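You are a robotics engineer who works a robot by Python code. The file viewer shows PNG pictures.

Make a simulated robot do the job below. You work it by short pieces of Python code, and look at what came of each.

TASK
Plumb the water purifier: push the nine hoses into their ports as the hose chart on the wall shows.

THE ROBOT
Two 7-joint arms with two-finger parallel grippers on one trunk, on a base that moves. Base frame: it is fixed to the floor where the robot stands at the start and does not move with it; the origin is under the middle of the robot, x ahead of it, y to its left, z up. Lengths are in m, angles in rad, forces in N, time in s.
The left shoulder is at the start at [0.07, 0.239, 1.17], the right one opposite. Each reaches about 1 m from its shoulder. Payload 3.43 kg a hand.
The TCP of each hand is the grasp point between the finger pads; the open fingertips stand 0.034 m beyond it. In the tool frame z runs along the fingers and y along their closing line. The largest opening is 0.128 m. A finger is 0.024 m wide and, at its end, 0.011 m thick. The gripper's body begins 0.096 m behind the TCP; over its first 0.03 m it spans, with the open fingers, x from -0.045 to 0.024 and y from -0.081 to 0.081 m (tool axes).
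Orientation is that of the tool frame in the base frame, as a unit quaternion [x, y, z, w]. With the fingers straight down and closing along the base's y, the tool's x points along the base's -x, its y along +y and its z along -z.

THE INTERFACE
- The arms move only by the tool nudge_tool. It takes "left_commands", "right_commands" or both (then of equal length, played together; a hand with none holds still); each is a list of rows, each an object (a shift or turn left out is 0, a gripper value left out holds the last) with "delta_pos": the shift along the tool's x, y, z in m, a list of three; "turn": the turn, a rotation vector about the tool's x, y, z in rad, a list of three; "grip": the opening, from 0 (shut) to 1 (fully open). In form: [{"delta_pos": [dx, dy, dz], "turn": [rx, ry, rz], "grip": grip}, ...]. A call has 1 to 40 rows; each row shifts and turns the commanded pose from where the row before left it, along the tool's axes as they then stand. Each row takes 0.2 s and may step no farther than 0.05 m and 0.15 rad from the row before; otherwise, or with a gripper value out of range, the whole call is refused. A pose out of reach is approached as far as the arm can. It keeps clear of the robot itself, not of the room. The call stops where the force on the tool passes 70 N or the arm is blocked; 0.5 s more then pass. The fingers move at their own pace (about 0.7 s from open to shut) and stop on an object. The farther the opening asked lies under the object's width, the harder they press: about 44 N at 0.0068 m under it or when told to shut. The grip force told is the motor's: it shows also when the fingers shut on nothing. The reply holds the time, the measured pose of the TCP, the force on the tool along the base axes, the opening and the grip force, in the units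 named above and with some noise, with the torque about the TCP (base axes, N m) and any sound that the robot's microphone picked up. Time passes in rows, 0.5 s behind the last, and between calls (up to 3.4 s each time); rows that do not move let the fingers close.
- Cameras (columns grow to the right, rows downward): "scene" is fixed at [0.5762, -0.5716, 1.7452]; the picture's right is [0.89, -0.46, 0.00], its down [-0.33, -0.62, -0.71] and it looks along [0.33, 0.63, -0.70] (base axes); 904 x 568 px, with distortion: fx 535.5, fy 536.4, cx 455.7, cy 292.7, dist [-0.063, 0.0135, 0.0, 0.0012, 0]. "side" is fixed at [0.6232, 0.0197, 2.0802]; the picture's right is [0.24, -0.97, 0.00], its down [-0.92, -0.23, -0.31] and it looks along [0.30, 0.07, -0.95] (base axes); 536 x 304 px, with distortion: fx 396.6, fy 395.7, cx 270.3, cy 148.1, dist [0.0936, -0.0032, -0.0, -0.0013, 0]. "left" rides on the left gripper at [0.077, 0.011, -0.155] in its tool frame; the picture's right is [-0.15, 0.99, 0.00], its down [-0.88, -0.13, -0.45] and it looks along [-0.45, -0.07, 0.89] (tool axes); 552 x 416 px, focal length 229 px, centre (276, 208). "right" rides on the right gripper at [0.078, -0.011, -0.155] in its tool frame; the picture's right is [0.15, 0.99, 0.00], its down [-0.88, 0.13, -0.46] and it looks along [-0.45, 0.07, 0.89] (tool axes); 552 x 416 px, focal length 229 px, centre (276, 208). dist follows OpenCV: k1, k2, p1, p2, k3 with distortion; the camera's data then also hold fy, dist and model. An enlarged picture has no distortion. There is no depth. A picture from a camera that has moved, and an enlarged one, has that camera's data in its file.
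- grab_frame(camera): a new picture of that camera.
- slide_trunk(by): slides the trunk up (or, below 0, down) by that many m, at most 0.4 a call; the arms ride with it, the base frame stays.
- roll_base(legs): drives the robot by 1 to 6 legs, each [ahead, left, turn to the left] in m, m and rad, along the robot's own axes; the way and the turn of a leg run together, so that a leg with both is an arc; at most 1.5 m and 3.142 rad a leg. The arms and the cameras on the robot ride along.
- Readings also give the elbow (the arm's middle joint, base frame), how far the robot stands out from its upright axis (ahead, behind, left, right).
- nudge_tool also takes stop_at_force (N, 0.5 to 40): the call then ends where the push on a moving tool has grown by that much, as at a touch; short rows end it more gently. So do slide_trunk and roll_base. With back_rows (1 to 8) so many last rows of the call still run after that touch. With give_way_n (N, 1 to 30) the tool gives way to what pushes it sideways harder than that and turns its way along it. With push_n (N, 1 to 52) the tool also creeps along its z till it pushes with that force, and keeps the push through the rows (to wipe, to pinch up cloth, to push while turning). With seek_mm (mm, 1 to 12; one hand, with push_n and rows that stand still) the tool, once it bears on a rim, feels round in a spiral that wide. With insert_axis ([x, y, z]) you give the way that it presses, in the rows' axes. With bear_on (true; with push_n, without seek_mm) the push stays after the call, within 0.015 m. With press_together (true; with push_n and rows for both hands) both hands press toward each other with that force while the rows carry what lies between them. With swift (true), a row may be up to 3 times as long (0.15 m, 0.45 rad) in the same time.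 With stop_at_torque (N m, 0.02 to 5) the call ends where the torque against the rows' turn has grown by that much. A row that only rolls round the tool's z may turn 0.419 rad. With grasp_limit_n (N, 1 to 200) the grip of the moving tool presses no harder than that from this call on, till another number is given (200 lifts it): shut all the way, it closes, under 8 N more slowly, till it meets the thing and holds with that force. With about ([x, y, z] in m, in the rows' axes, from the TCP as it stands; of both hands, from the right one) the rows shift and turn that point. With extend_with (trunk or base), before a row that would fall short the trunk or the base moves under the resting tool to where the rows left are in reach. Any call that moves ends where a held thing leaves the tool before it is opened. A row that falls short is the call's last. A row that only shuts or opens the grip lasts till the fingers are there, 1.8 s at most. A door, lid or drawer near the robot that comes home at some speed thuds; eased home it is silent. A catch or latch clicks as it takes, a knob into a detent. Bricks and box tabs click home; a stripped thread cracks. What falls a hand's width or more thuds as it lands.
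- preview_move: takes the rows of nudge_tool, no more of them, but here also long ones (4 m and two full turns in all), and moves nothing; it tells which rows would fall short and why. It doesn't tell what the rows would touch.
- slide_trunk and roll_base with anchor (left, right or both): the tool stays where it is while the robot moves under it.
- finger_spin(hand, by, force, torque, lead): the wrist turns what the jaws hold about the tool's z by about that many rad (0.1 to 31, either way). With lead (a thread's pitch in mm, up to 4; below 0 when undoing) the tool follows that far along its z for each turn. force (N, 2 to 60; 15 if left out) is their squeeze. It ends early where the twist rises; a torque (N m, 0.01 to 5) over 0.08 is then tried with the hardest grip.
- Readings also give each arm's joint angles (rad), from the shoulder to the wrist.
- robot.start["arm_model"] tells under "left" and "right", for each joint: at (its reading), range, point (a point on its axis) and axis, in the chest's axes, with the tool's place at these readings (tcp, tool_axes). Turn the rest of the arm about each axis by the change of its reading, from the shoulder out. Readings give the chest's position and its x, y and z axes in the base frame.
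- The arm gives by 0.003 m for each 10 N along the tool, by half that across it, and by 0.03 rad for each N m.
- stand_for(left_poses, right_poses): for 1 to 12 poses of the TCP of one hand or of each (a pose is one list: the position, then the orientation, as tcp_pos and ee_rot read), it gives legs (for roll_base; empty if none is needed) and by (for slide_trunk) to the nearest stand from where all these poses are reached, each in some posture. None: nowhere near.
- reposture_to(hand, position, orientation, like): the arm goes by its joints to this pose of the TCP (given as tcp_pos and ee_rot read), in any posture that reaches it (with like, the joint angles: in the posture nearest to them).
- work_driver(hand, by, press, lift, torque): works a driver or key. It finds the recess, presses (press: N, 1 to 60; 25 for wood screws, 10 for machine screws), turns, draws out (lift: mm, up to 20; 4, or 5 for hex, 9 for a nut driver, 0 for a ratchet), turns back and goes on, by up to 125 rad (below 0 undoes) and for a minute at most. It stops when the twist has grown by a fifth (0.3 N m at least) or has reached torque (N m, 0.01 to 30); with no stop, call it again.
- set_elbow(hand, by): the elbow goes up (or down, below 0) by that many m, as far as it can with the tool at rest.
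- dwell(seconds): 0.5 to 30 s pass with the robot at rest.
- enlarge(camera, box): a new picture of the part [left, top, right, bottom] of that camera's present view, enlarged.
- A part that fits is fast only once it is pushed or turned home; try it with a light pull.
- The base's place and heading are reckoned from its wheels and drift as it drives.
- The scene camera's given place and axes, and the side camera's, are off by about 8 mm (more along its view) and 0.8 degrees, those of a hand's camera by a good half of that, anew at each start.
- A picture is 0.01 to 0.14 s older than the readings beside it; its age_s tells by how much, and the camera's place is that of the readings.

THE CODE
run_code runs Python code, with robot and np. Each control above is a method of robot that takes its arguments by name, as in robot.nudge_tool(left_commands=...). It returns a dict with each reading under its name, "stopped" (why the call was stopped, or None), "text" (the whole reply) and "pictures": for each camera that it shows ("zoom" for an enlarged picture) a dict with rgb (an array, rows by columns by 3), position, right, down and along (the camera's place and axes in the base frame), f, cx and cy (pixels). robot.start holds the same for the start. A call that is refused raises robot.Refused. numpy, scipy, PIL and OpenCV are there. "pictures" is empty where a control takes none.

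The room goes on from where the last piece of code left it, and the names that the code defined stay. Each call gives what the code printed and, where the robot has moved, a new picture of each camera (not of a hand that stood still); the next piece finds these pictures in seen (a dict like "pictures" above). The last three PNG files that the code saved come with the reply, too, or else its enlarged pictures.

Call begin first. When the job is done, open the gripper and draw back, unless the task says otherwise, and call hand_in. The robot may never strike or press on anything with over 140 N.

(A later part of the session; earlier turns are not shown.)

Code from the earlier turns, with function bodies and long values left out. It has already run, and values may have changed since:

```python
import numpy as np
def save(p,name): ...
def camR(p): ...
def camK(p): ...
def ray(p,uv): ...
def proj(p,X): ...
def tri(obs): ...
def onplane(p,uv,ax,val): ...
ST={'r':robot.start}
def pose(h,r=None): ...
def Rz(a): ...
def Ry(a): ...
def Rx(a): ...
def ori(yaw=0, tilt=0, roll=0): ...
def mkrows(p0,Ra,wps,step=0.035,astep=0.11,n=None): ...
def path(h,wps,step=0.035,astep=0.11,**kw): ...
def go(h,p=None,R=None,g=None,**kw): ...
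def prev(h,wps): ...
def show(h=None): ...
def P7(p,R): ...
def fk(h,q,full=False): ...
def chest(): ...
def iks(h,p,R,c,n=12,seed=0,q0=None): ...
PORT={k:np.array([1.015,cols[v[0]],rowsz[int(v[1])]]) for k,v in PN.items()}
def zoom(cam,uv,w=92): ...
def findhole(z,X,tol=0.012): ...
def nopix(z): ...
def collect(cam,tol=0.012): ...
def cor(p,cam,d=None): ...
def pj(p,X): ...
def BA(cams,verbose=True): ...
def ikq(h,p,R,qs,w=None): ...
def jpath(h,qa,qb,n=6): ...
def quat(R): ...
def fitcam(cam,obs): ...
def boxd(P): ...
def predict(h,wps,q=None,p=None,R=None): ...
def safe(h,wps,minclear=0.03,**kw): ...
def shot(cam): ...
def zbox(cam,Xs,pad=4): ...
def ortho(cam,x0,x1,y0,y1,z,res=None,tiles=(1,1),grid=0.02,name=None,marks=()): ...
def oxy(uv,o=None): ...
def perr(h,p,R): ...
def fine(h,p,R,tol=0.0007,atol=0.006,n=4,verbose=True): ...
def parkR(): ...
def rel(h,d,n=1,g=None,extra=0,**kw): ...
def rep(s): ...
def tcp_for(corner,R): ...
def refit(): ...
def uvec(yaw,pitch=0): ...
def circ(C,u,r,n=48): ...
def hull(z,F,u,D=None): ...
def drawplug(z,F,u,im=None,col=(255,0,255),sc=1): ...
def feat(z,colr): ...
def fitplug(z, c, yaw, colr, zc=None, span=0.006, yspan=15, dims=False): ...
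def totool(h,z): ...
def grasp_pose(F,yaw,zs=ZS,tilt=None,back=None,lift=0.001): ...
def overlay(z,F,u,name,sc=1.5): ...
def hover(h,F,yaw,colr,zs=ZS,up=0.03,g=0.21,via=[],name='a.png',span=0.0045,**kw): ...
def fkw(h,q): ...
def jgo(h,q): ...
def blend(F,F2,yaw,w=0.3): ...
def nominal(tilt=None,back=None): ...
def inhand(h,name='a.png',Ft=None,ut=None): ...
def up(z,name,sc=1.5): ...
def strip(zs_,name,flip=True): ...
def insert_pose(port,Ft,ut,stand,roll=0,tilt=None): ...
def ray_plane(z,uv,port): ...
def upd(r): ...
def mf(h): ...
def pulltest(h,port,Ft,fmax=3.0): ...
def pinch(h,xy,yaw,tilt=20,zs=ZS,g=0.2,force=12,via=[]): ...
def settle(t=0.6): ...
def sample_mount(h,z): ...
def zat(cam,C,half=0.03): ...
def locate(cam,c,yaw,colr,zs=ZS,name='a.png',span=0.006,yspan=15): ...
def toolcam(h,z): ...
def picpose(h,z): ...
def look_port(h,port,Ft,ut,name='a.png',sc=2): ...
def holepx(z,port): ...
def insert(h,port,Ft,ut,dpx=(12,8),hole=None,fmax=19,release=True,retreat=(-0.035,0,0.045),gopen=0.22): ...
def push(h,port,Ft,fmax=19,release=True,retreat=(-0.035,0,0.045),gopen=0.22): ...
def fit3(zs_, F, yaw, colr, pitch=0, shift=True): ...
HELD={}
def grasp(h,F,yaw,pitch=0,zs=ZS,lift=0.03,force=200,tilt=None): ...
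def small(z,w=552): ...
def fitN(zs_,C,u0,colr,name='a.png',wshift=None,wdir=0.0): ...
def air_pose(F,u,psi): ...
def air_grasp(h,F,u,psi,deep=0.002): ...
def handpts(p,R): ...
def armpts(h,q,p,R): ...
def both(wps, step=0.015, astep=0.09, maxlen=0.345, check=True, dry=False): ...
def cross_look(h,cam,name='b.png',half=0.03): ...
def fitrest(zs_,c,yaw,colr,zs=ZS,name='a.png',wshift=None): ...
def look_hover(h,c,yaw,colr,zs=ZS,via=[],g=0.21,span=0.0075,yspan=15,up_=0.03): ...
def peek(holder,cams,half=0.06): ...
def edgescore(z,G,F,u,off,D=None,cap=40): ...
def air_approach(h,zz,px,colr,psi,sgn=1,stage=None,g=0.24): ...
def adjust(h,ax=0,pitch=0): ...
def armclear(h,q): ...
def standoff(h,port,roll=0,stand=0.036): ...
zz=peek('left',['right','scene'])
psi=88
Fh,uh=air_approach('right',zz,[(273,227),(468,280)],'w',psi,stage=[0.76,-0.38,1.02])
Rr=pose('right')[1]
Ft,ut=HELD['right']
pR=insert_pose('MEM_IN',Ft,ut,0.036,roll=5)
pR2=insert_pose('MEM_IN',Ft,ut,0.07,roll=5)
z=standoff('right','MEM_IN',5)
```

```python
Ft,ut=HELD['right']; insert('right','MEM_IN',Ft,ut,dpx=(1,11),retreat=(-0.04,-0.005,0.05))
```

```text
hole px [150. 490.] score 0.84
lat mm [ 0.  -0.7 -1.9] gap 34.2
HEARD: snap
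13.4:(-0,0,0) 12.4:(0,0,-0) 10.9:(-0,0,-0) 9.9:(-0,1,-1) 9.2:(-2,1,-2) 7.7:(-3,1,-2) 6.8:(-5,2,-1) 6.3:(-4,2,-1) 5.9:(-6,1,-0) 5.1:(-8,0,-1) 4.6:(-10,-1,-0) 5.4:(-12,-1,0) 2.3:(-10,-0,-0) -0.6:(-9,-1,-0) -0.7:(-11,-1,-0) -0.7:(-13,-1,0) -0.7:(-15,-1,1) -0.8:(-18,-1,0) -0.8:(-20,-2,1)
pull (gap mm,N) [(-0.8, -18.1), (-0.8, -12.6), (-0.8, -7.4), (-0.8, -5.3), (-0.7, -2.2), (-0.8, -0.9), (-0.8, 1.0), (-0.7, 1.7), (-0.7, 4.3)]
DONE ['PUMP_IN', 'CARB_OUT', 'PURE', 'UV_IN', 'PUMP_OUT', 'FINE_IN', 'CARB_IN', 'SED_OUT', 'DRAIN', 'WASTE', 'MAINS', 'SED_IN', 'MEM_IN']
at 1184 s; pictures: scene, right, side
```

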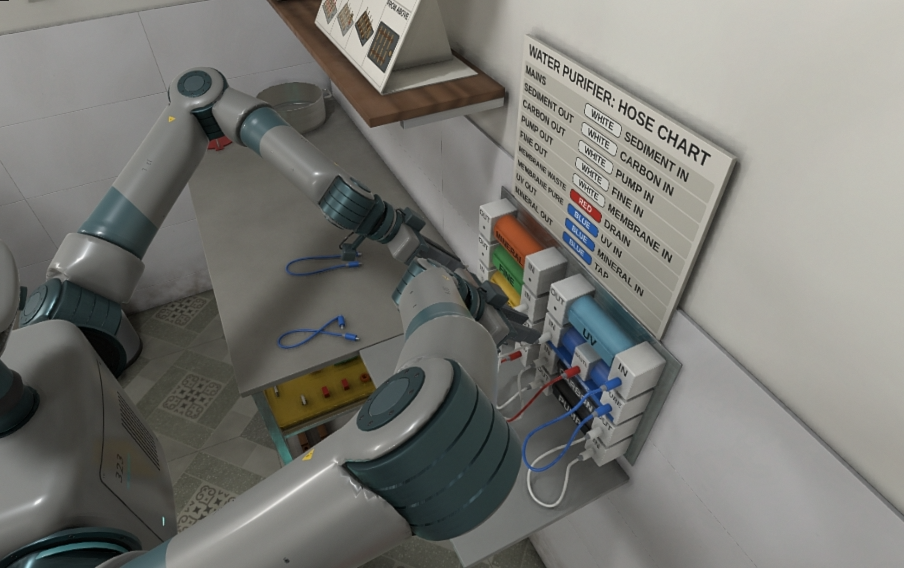

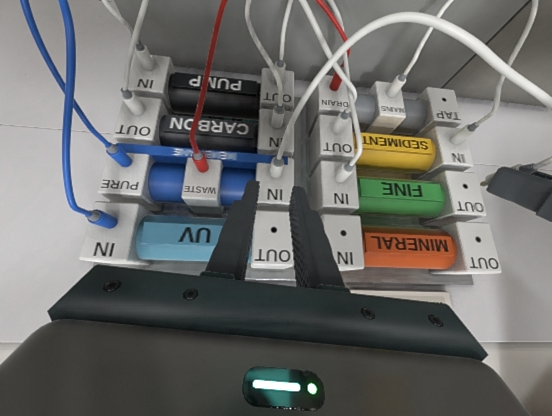

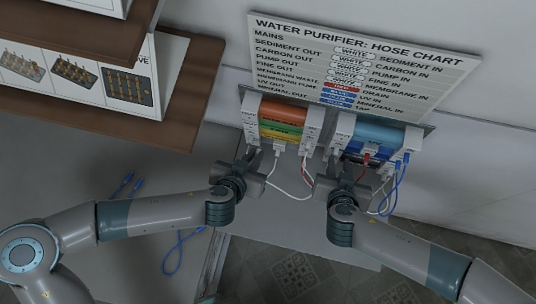

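```python
Ft,ut=HELD['left']; pL=insert_pose('FINE_OUT',Ft,ut,0.036,roll=0)
both([(None,([0.87,-0.12,1.12],ori(5,45,10))),(pL,([0.86,-0.12,1.12],ori(35,45,10)))],maxlen=9,step=0.012)
z=standoff('left','FINE_OUT',0); cross_look('left','right')
```

```text
room (np.float64(0.05), 'upper', 'hand', 'left') arms apart 0.11 hose span 0.307 ik 0.0 rows 13
hole model px [284. 389.]
at 1190 s; pictures: scene, right, left, side, a.png, b.png
```

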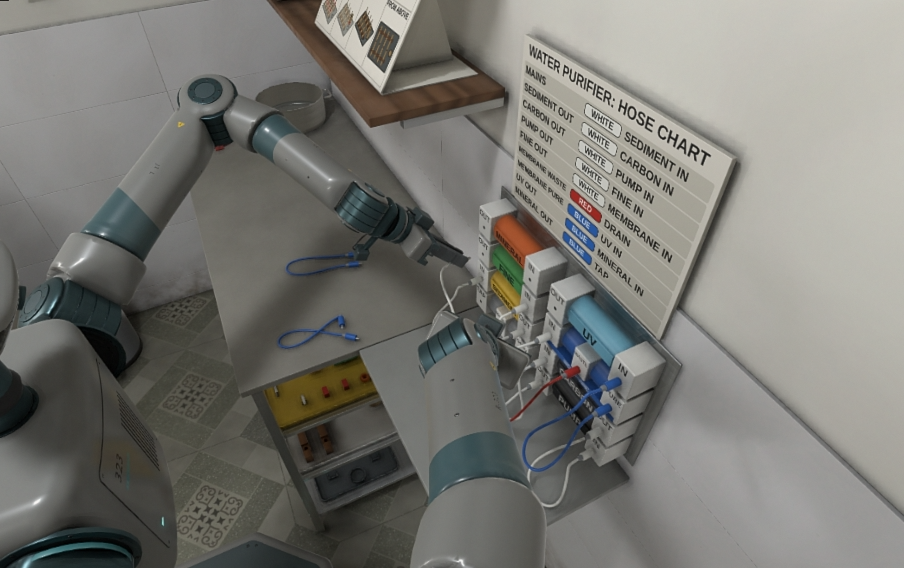

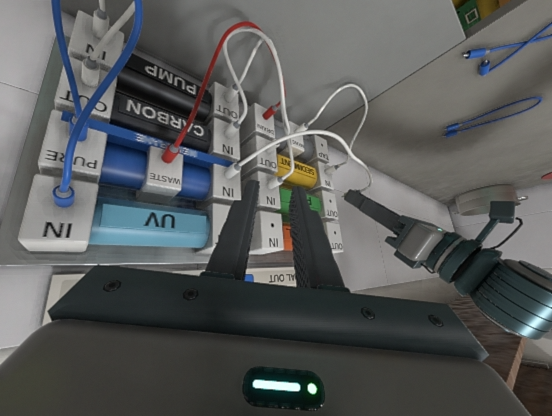

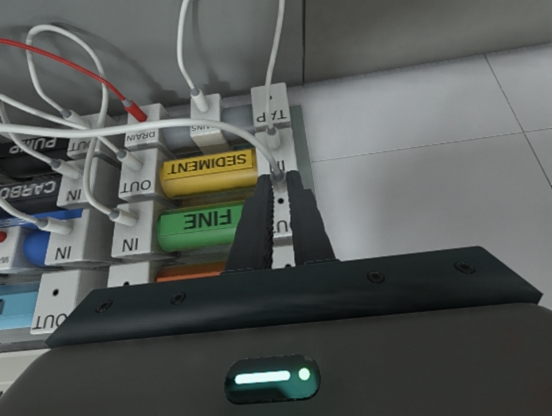

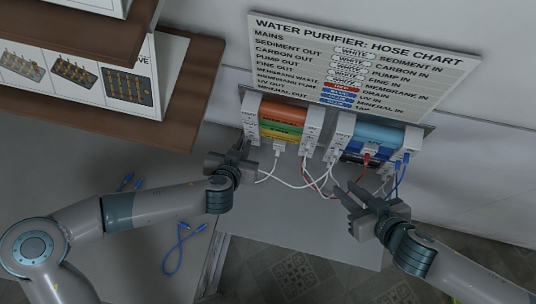

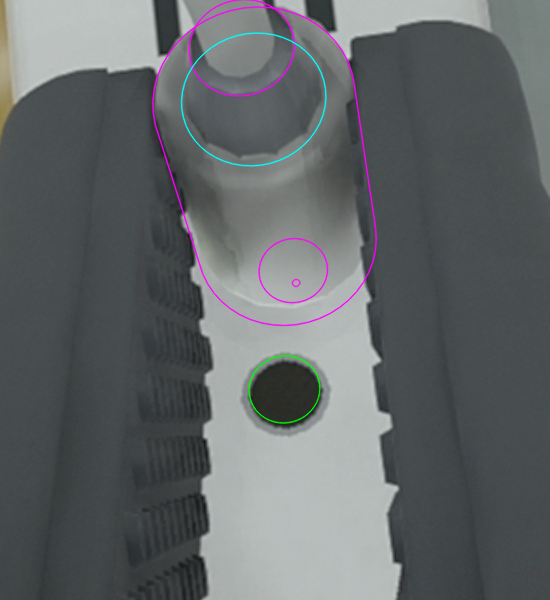

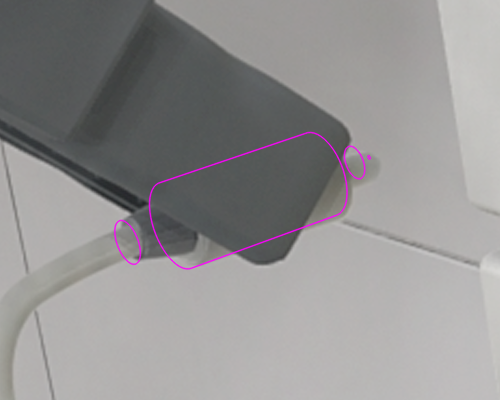

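```python
adjust('left',0.0005,-2.0)
z=standoff('left','FINE_OUT',0); cross_look('left','right')
```

```text
hole model px [343. 375.]
at 1192 s; pictures: scene, left, side, a.png, b.png
```

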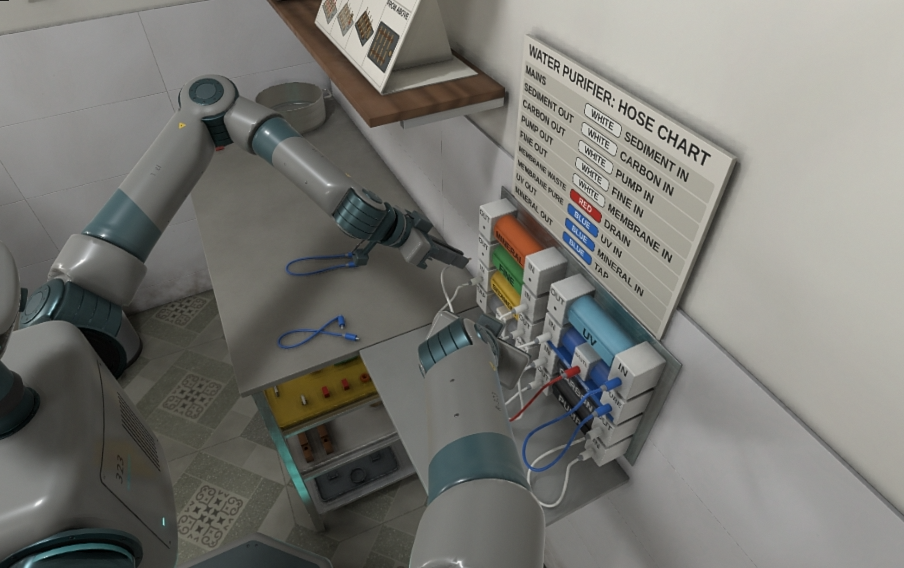

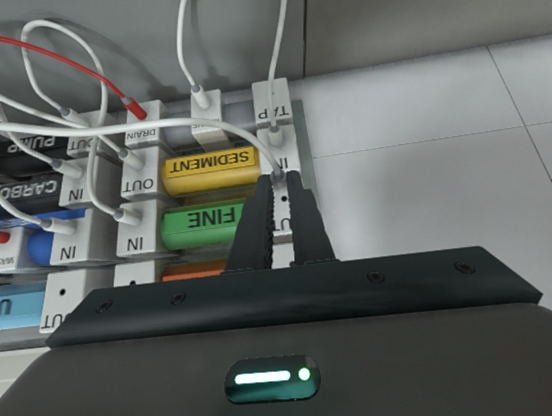

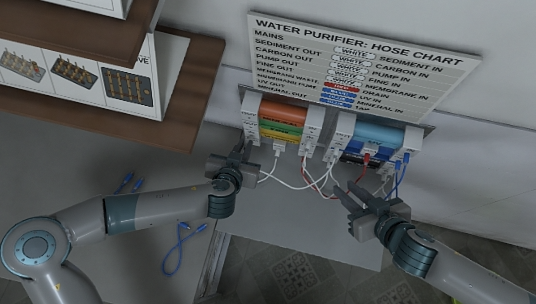

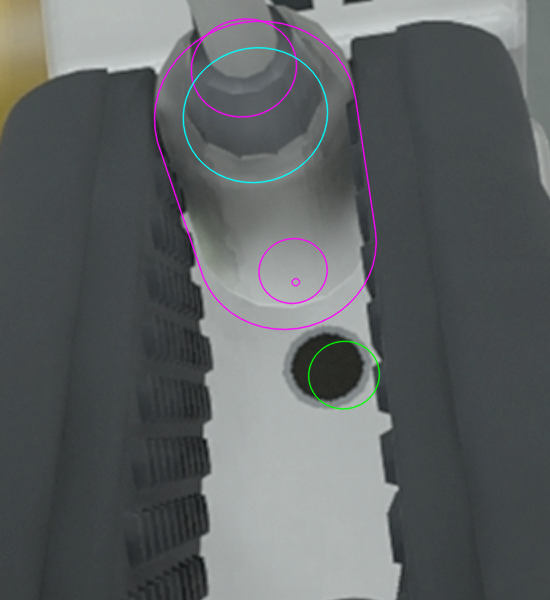

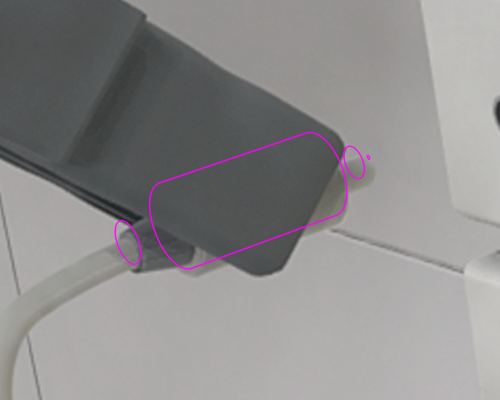

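```python
Ft,ut=HELD['left']; insert('left','FINE_OUT',Ft,ut,dpx=(0,-22),retreat=(-0.045,0.0,0.04))
```

```text
hole px [326. 366.] score 0.94
lat mm [-0.   0.6  0.5] gap 35.9
HEARD: snap
12.7:(0,-0,-0) 13.4:(-0,-0,0) 11.6:(-0,0,-0) 8.8:(0,-0,-0) 7.8:(-0,-0,-0) 8.5:(-1,-2,-0) 6.1:(-2,-1,-0) 5.6:(-3,-1,-0) 5.4:(-5,-1,-0) 4.9:(-7,-1,0) 4.2:(-8,-1,1) 2.6:(-9,-0,0) 3.6:(-11,-0,1) 0.7:(-10,0,0) -0.0:(-9,0,0) -0.4:(-9,0,0) -0.5:(-12,2,0) -0.5:(-16,1,1) -0.6:(-19,1,0) -0.5:(-19,1,1)
pull (gap mm,N) [(-0.6, -17.9), (-0.5, -14.6), (-0.6, -9.4), (-0.6, -2.9), (-0.6, 1.2), (-0.6, 2.2), (-0.6, 3.1)]
DONE ['PUMP_IN', 'CARB_OUT', 'PURE', 'UV_IN', 'PUMP_OUT', 'FINE_IN', 'CARB_IN', 'SED_OUT', 'DRAIN', 'WASTE', 'MAINS', 'SED_IN', 'MEM_IN', 'FINE_OUT']
at 1218 s; pictures: scene, left, side
```

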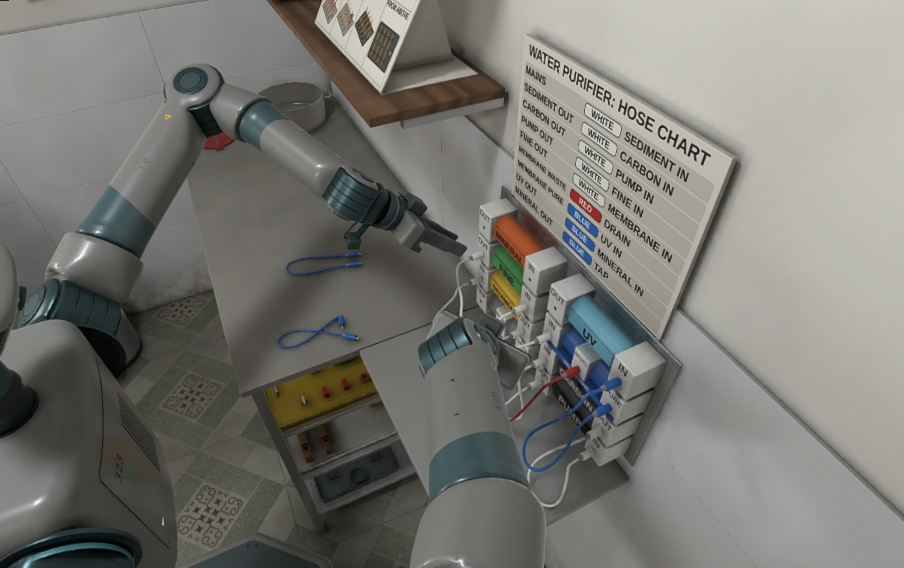

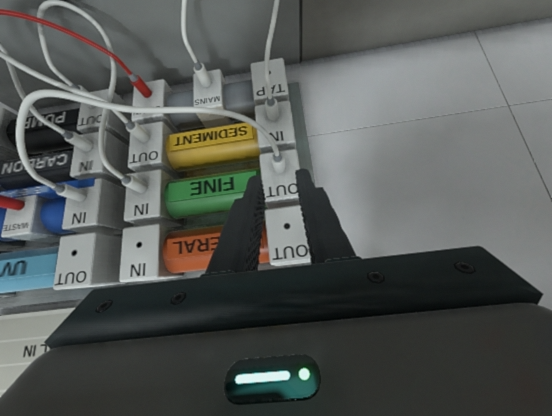

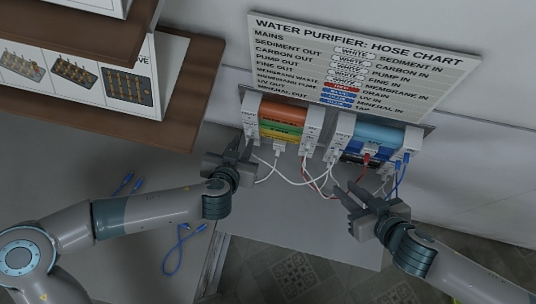

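```python
both([(([0.84,0.17,1.08],ori(0,45)),([0.80,-0.25,1.14],ori(50,50))),(([0.74,0.24,1.03],ori(20,35)),([0.77,-0.42,1.10],ori(80,55))),(([0.706,0.252,0.95],ori(35,25)),([0.77,-0.42,1.02],ori(80,55)))],maxlen=9,step=0.02)
rel('left',[0,0,0],g=0.5,extra=2); rel('right',[0,0,0],g=0.8,extra=2); settle()
show('left')
o=ortho('left',0.54,0.78,0.2,0.40,0.807,name='a.png',res=0.0004)
```

```text
room (np.float64(0.059), 'upper', 'hand', 'left') arms apart 0.251 hose span 0.669 ik 0.0 rows 22
left p [0.7069 0.2511 0.951 ] z [ 0.3458  0.2513 -0.904 ] y [-0.579   0.8153  0.0052] F [0.7, -0.5, -0.4] w 0.0647 gf 0.0 elb [0.5308, 0.5039, 1.2679] q [2.009, 0.976, -2.138, 2.442, 1.178, -1.47, 2.093]
at 1227 s; pictures: scene, right, left, side, a.png
```

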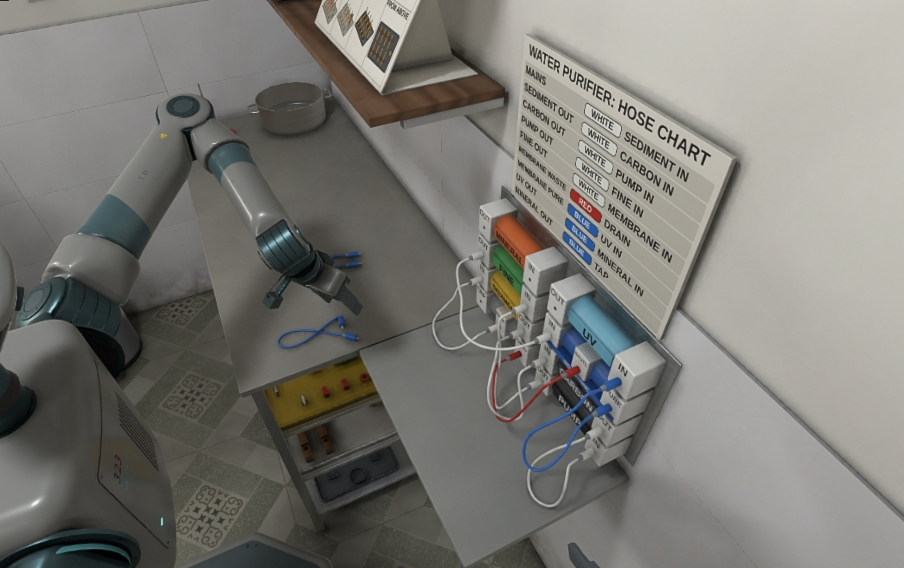

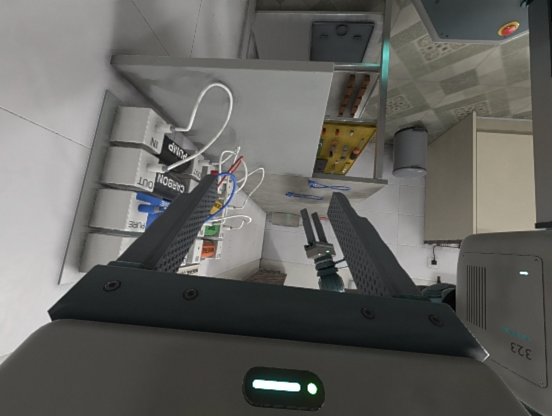

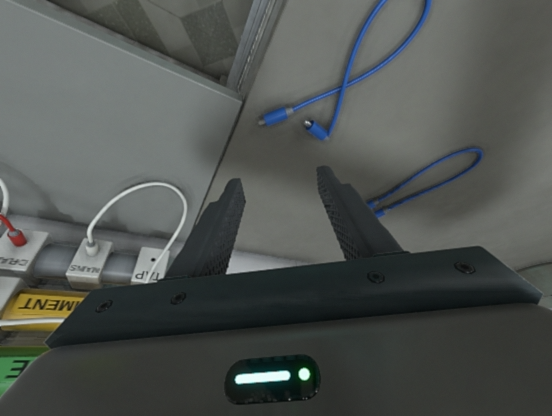

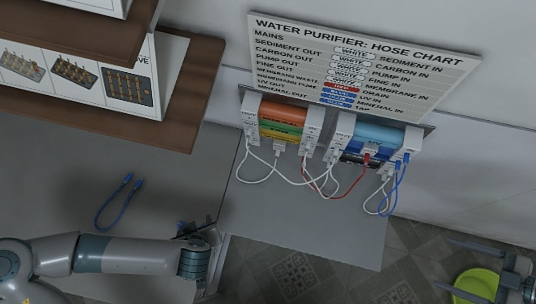

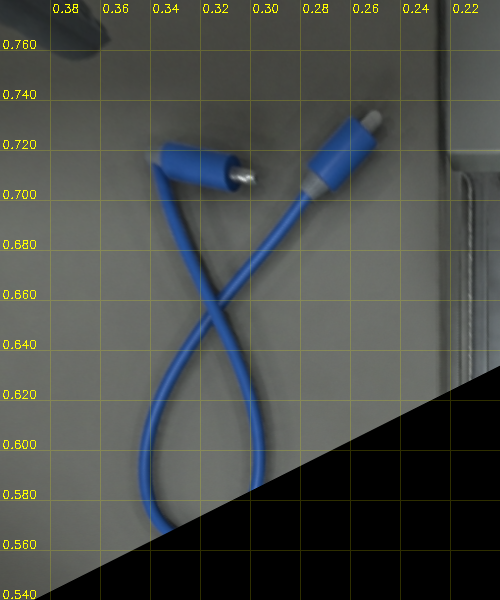

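```python
F,yw,pt=look_hover('left',(0.718,0.263),-41,'b',zs=0.800,via=[([0.70,0.27,0.94],ori(-5,35),0.21)])
show('left')
```

```text
first [0.7282 0.2546 0.807 ] -42.8 0.97
NOT MOVED: left hand would fall short: row 2, 3 (row 2: joint 4 at its end (1 is at the shoulder); short by 0.012 m and 0.349 rad; another posture of the arm reaches the last pose; with extend_with the robot looks for a place from which the rows are in reach)
Traceback (most recent call last):
  File "code118", line 1, in <module>
    F,yw,pt=look_hover('left',(0.718,0.263),-41,'b',zs=0.800,via=[([0.70,0.27,0.94],ori(-5,35),0.21)])
            ~~~~~~~~~~^^^^^^^^^^^^^^^^^^^^^^^^^^^^^^^^^^^^^^^^^^^^^^^^^^^^^^^^^^^^^^^^^^^^^^^^^^^^^^^^
  File "code69", line 29, in look_hover
    safe(h,list(via)+[(p+[0,0,up_+0.05]-uvec(yw)*0.02,R,g),(p+[0,0,up_],R,g)],minclear=0.02); settle()
    ~~~~^^^^^^^^^^^^^^^^^^^^^^^^^^^^^^^^^^^^^^^^^^^^^^^^^^^^^^^^^^^^^^^^^^^^^^^^^^^^^^^^^^^^
  File "code20", line 29, in safe
    print('NOT MOVED:',t); raise RuntimeError('reach')
                           ^^^^^^^^^^^^^^^^^^^^^^^^^^^
RuntimeError: reach
at 1227 s; pictures: scene, side, 1926_zoom.png
```

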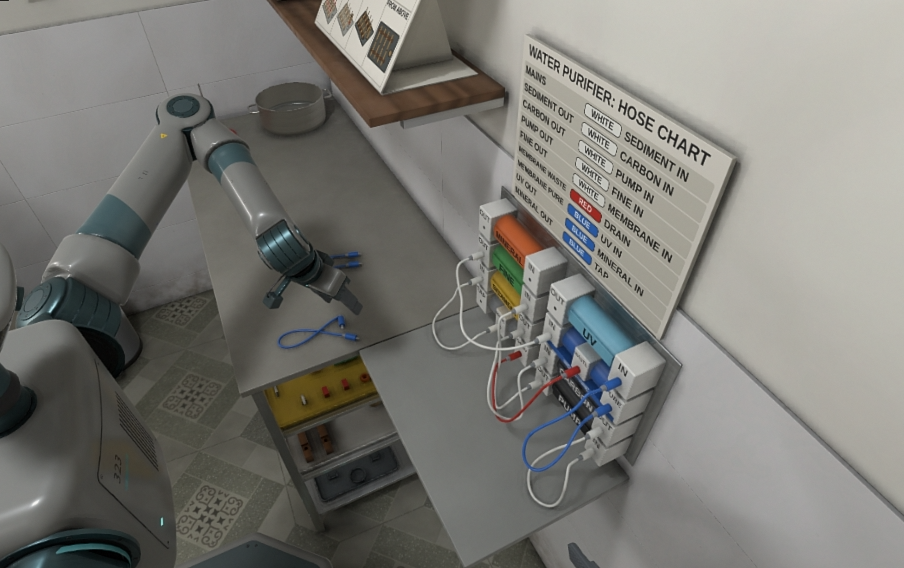

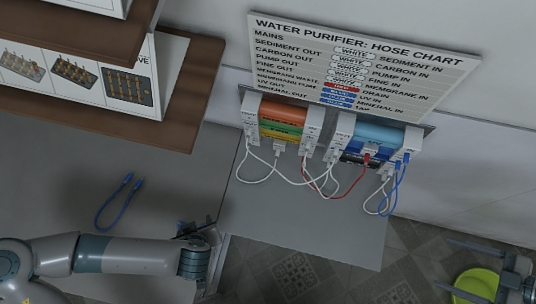

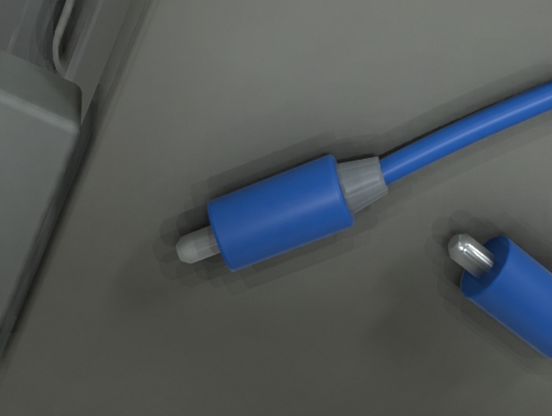

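```python
F0=np.array([0.7282,0.2546,0.807]); p,R=grasp_pose(F0,-42.8,0.8)
q0=np.array(ST['r']['left_joint angles'])
for dz in (0,0.08,0.12,0.16,0.2):
    out=[]
    q=q0.copy()
    for pp,RR in [(np.array([0.70,0.27,0.94]),ori(-5,35)),(p+[0,0,0.08]-uvec(-42.8)*0.02,R),(p+[0,0,0.03],R),(p,R)]:
        q,e=ikq('left',pp-[0,0,dz],RR,q); out.append((round(q[3],2),round(e,3)))
    print(dz,out,q.round(2))
```

```text
0 [(np.float64(2.49), np.float64(0.034)), (np.float64(2.3), np.float64(0.0)), (np.float64(2.25), np.float64(0.0)), (np.float64(2.21), np.float64(0.0))] [ 1.93  1.46 -2.53  2.21  1.02 -0.3   0.25]
0.08 [(np.float64(2.47), np.float64(0.0)), (np.float64(2.22), np.float64(0.0)), (np.float64(2.14), np.float64(0.0)), (np.float64(2.09), np.float64(0.0))] [ 1.31  1.38 -2.09  2.09  0.57 -0.19  0.59]
0.12 [(np.float64(2.42), np.float64(0.0)), (np.float64(2.16), np.float64(0.0)), (np.float64(2.07), np.float64(0.0)), (np.float64(2.01), np.float64(0.0))] [ 1.11  1.33 -1.95  2.01  0.32 -0.16  0.81]
0.16 [(np.float64(2.36), np.float64(0.0)), (np.float64(2.09), np.float64(0.0)), (np.float64(1.99), np.float64(0.0)), (np.float64(1.92), np.float64(0.0))] [ 1.07  1.27 -2.01  1.92 -0.31 -0.13  1.42]
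0.2 [(np.float64(2.29), np.float64(0.0)), (np.float64(2.02), np.float64(0.0)), (np.float64(1.9), np.float64(0.0)), (np.float64(1.82), np.float64(0.0))] [ 0.89  1.21 -1.85  1.82 -0.55 -0.11  1.62]
at 1227 s; pictures: none, as the robot has not moved
```

```python
F,yw,pt=look_hover('left',(0.718,0.263),-42,'b',zs=0.800,via=[([0.73,0.26,0.93],ori(0,18),0.21),([0.725,0.27,0.92],ori(-43,25),0.21)])
show('left')
```

```text
first [0.7282 0.2546 0.807 ] -42.9 0.97
rest F [0.7284 0.255  0.807 ] yaw -42.5 pitch 0.0 shifts [ 0.  -0.2 -0.2 -0.3] score 0.91
left p [0.7022 0.279  0.8626] z [ 0.5124 -0.4868 -0.7074] y [ 0.6882  0.7256 -0.0009] F [0.1, 0.1, 0.9] w 0.0266 gf 0.1 elb [0.3342, 0.5888, 1.1577] q [1.775, 1.531, -2.239, 2.26, 1.223, -0.426, 0.059]
at 1232 s; pictures: scene, left, side, a.png
```

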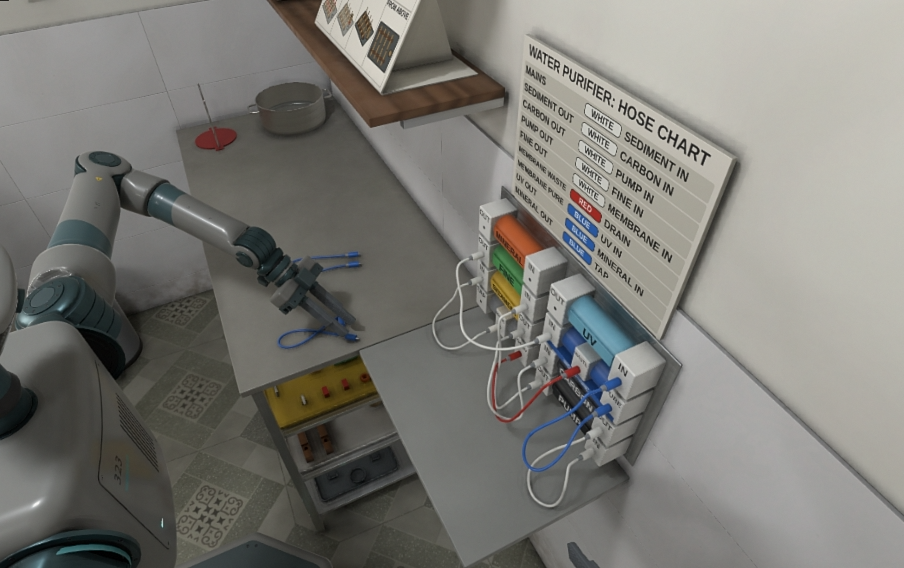

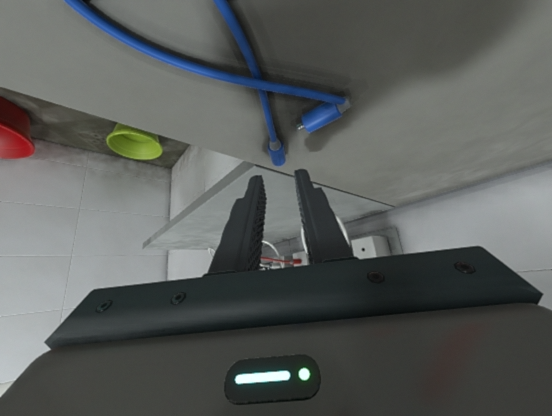

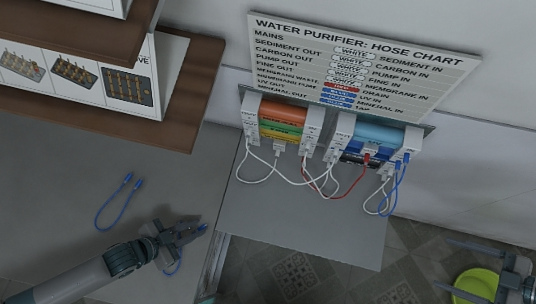

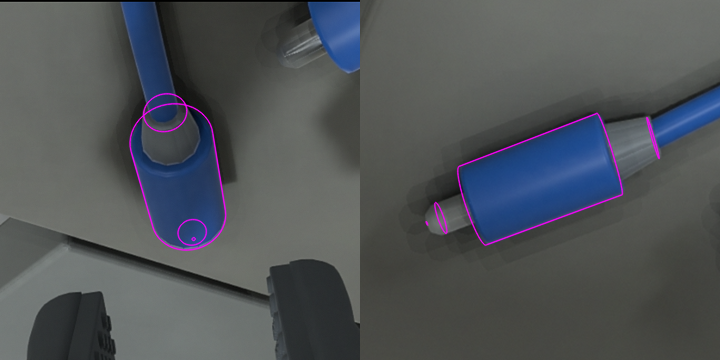

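```python
grasp('left',F,yw,pt,zs=0.800); show('left')
```

```text
STOPPED: stopped in row 9 (left hand): the force on the tool changed by as much as was asked; the commanded pose now li
corner [0.7161 0.2691 0.7996] err mm [-3.3  0.1  1.3]
w 0.0124 Ft [-0.0057  0.      0.0425] nominal [-0.0071  0.      0.0446]
left p [0.7033 0.2776 0.8644] z [ 0.5228 -0.4805 -0.7042] y [ 0.6754  0.7374 -0.0017] F [-0.4, 0.4, 0.0] w 0.0124 gf 44.5 elb [0.3357, 0.5904, 1.1537] q [1.719, 1.532, -2.169, 2.271, 1.196, -0.436, 0.103]
at 1241 s; pictures: scene, left, side
```

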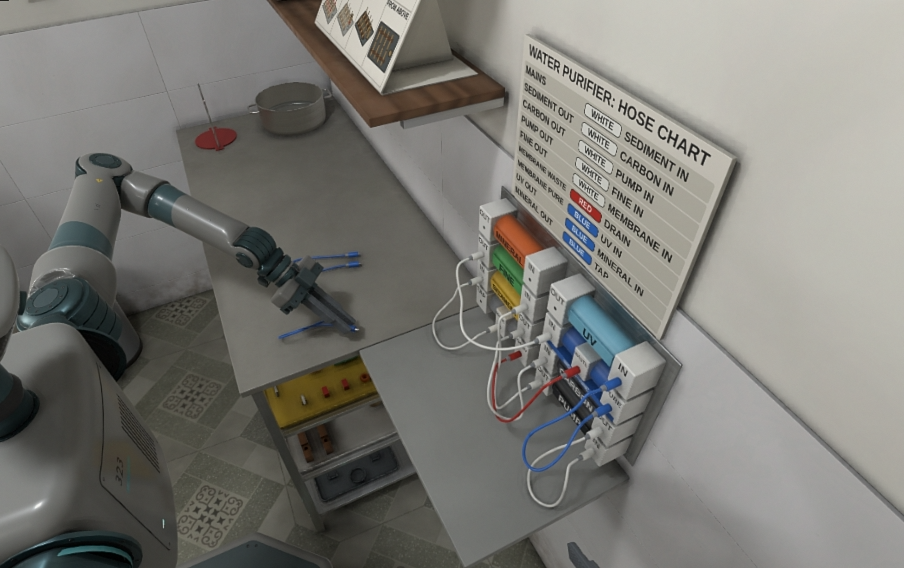

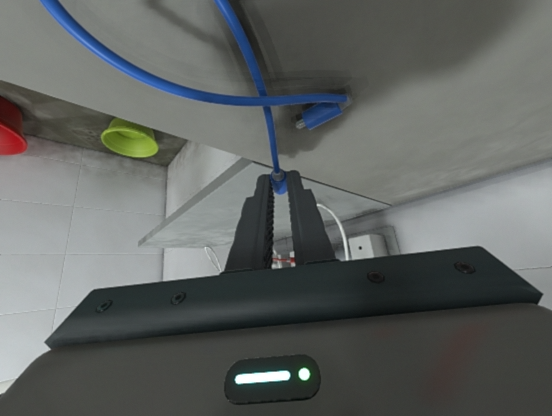

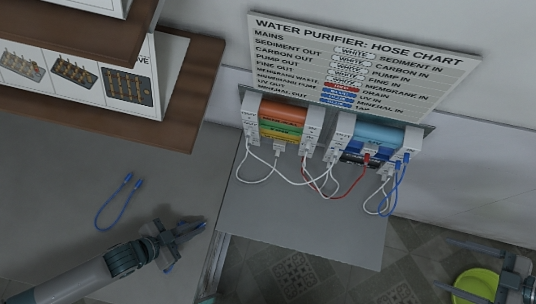

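```python
cross_look('left','scene',name='a.png'); cross_look('left','side',name='b.png'); z=look_port('left',None,*HELD['left'],name='c.png')
```

```text
at 1241 s; pictures: a.png, b.png, c.png
```

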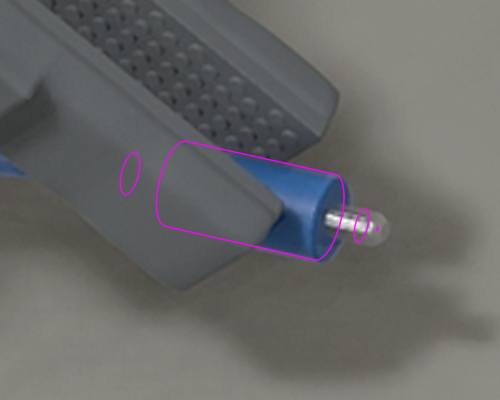

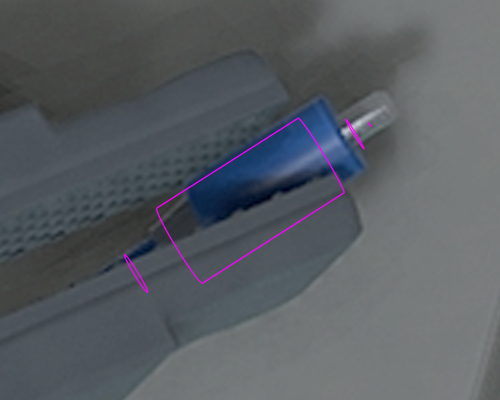

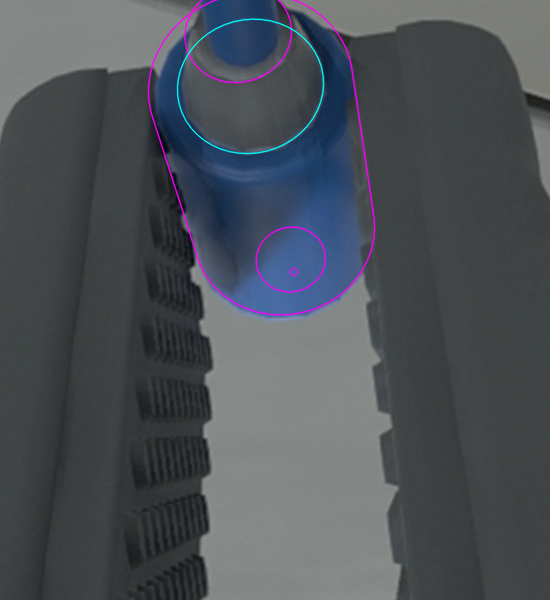

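```python
safe('left',[([0.73,0.27,1.0],ori(-45,38)),([0.73,0.28,1.14],ori(-45,38)),([0.71,0.27,1.27],ori(-40,42))],step=0.012); settle(1); show('left')
```

```text
left p [0.7099 0.2694 1.2704] z [ 0.5128 -0.4231 -0.747 ] y [0.6405 0.7679 0.0048] F [1.3, -1.0, 0.1] w 0.0124 gf 43.8 elb [0.3904, 0.5706, 1.2567] q [2.279, 1.319, -1.51, 2.054, 1.993, -1.405, 0.178]
at 1250 s; pictures: scene, left, side
```

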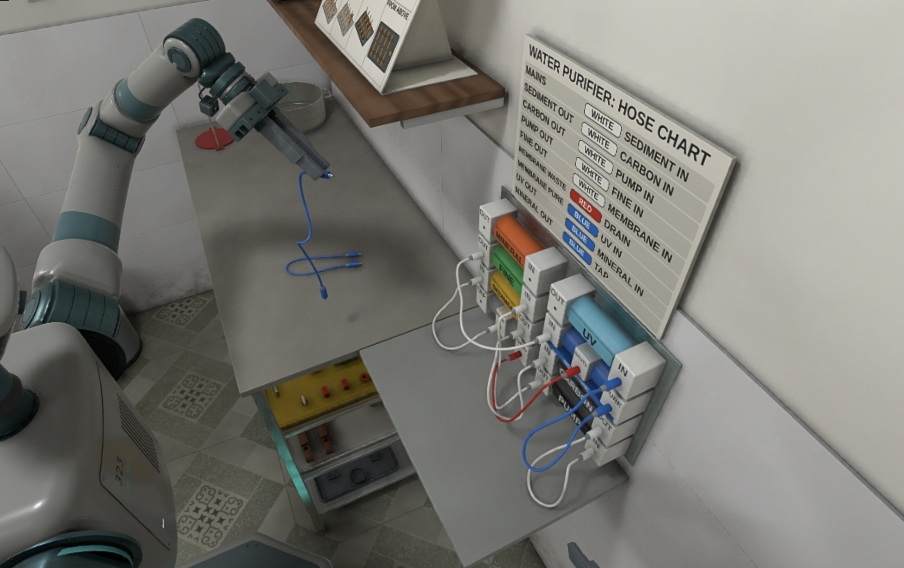

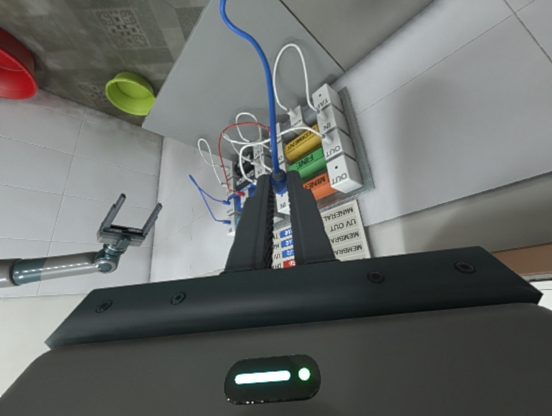

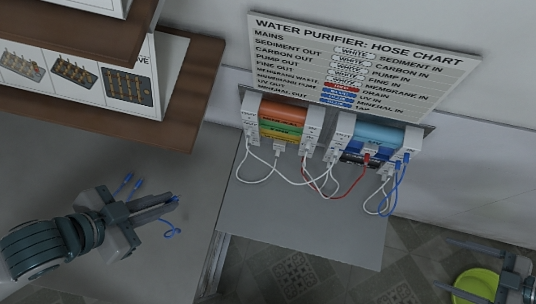

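```python
safe('left',[([0.72,0.2,1.28],ori(-25,45)),([0.78,0.03,1.29],ori(-5,48)),([0.80,-0.05,1.29],ori(0,48))],step=0.012); settle(6); show('left')
zz=peek('left',['right','scene'],half=0.08)
```

```text
left p [ 0.7999 -0.0495  1.2919] z [ 0.7438 -0.0026 -0.6684] y [ 0.0026  1.     -0.001 ] F [0.5, -0.3, -0.3] w 0.0124 gf 44.5 elb [0.5768, 0.2907, 1.4586] q [2.368, 0.37, -1.681, 1.963, 1.484, -1.466, 1.599]
at 1263 s; pictures: scene, left, side, a.png, b.png
```

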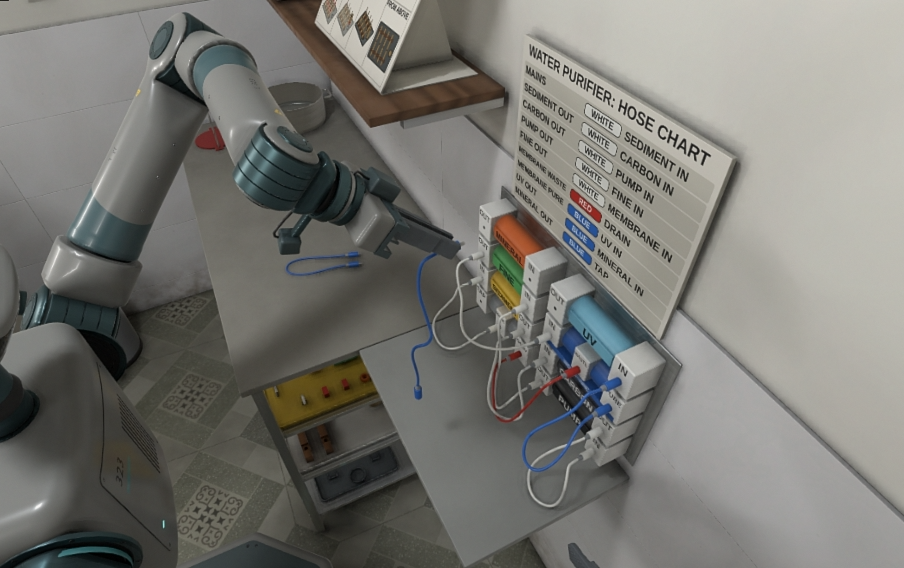

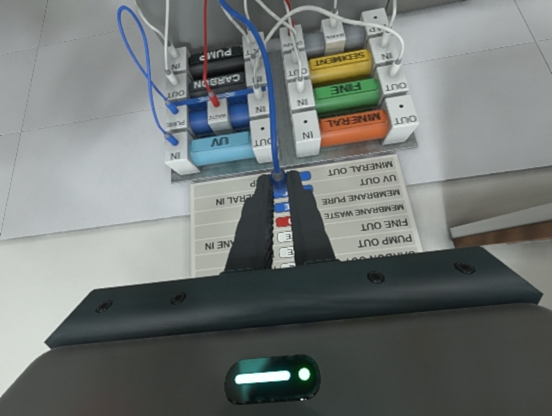

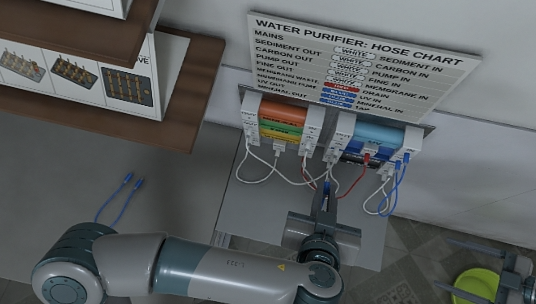

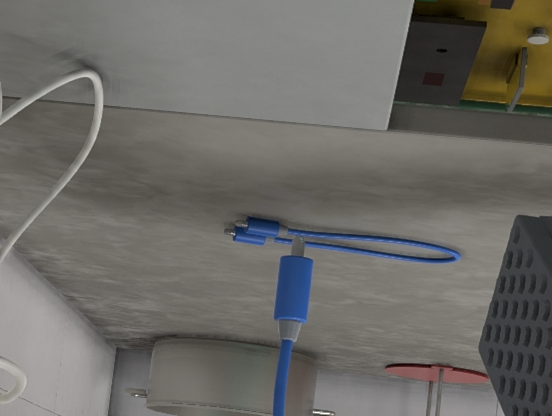

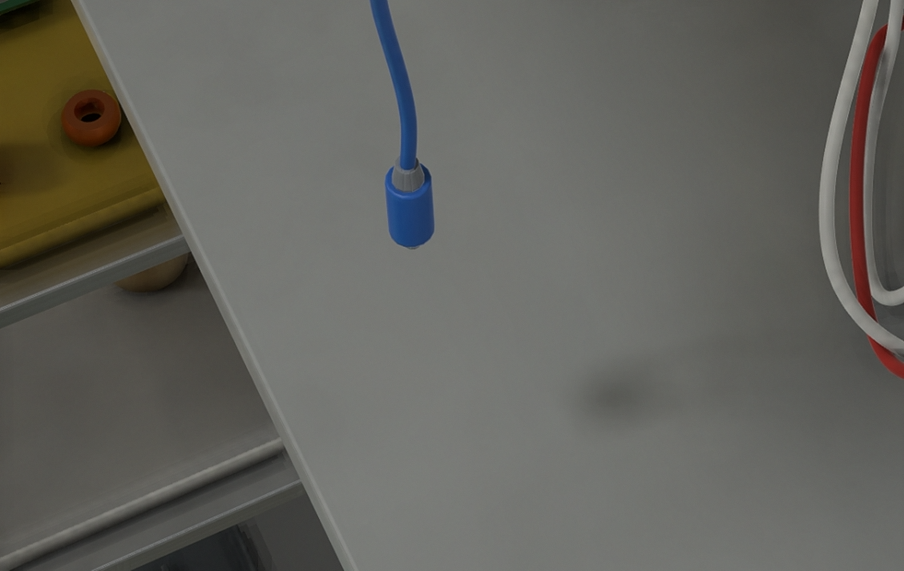

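```python
psi=88; Fh,uh=air_approach('right',zz,[(293,289),(410,206)],'b',psi,stage=[0.76,-0.38,1.02]); print(Fh,uh)
```

```text
tri [ 0.7614 -0.0398  0.9482] [0.001 0.001]
fitN F [ 0.761  -0.0376  0.9343] u [-0.003  0.006 -1.   ] shifts [ 0.5  0.2  1.8 -0.3] score 0.85
right p [ 0.7589 -0.0993  0.9717] z [ 0.0226  0.7068 -0.7071] y [ 0.9995 -0.031   0.0009] F [0.5, 0.1, 0.6] w 0.0311 gf 0.0 elb [0.6334, -0.5465, 1.286] q [1.951, 0.637, -2.166, 2.032, 2.196, -0.396, 2.485]
fitN F [ 0.7632 -0.0387  0.9342] u [-0.001  0.029 -1.   ] shifts [ 0.4  0.3  2.6  1.  -0.8 -0.6] score 0.85
[ 0.7632 -0.0387  0.9342] [-0.0006  0.0292 -0.9996]
at 1271 s; pictures: scene, right, side, a.png
```

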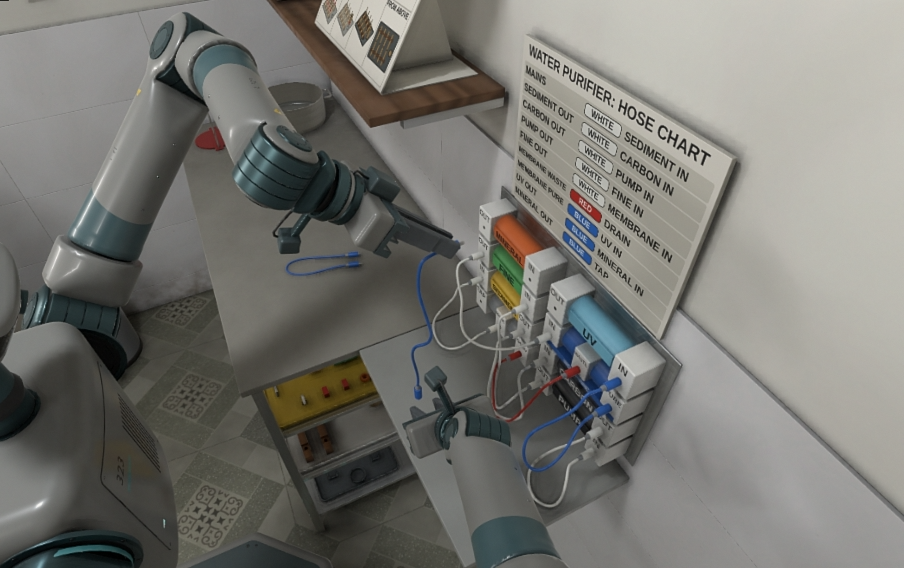

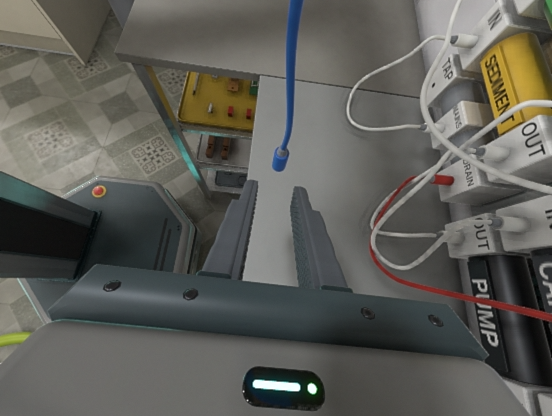

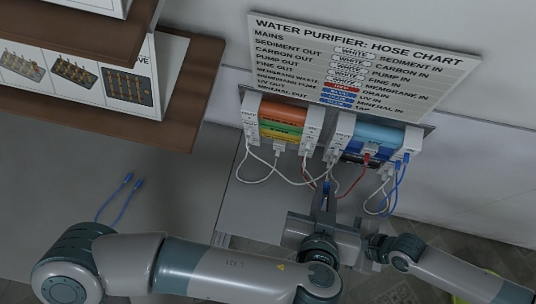

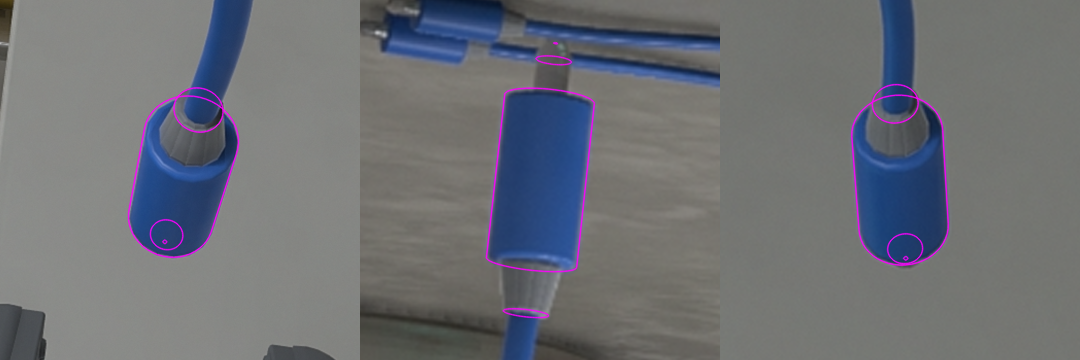

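```python
air_grasp('right',Fh,uh,psi); show('right')
assert 0.0115<ST['r']['right_width']<0.0135
Rr=pose('right')[1]
both([(([0.80,0.0,1.22],ori(0,48)),([0.76,-0.11,1.05],Rr)),(([0.81,0.10,1.14],ori(-5,45)),([0.80,-0.13,1.12],ori(0,45,10)))],maxlen=0.385)
```

```text
err mm [-0.6 -0.6  1.6]
w 0.0121 44.0
right p [ 0.762  -0.0638  0.9691] z [ 0.0231  0.7258 -0.6876] y [ 0.9993 -0.0364 -0.0049] F [1.6, -1.2, 0.4] w 0.0121 gf 44.0 elb [0.646, -0.5177, 1.2826] q [1.932, 0.562, -2.159, 2.011, 2.187, -0.332, 2.536]
room (np.float64(0.089), 'upper', 'hand', 'left') arms apart 0.054 hose span 0.228 ik 0.0 rows 30
at 1284 s; pictures: scene, right, left, side
```

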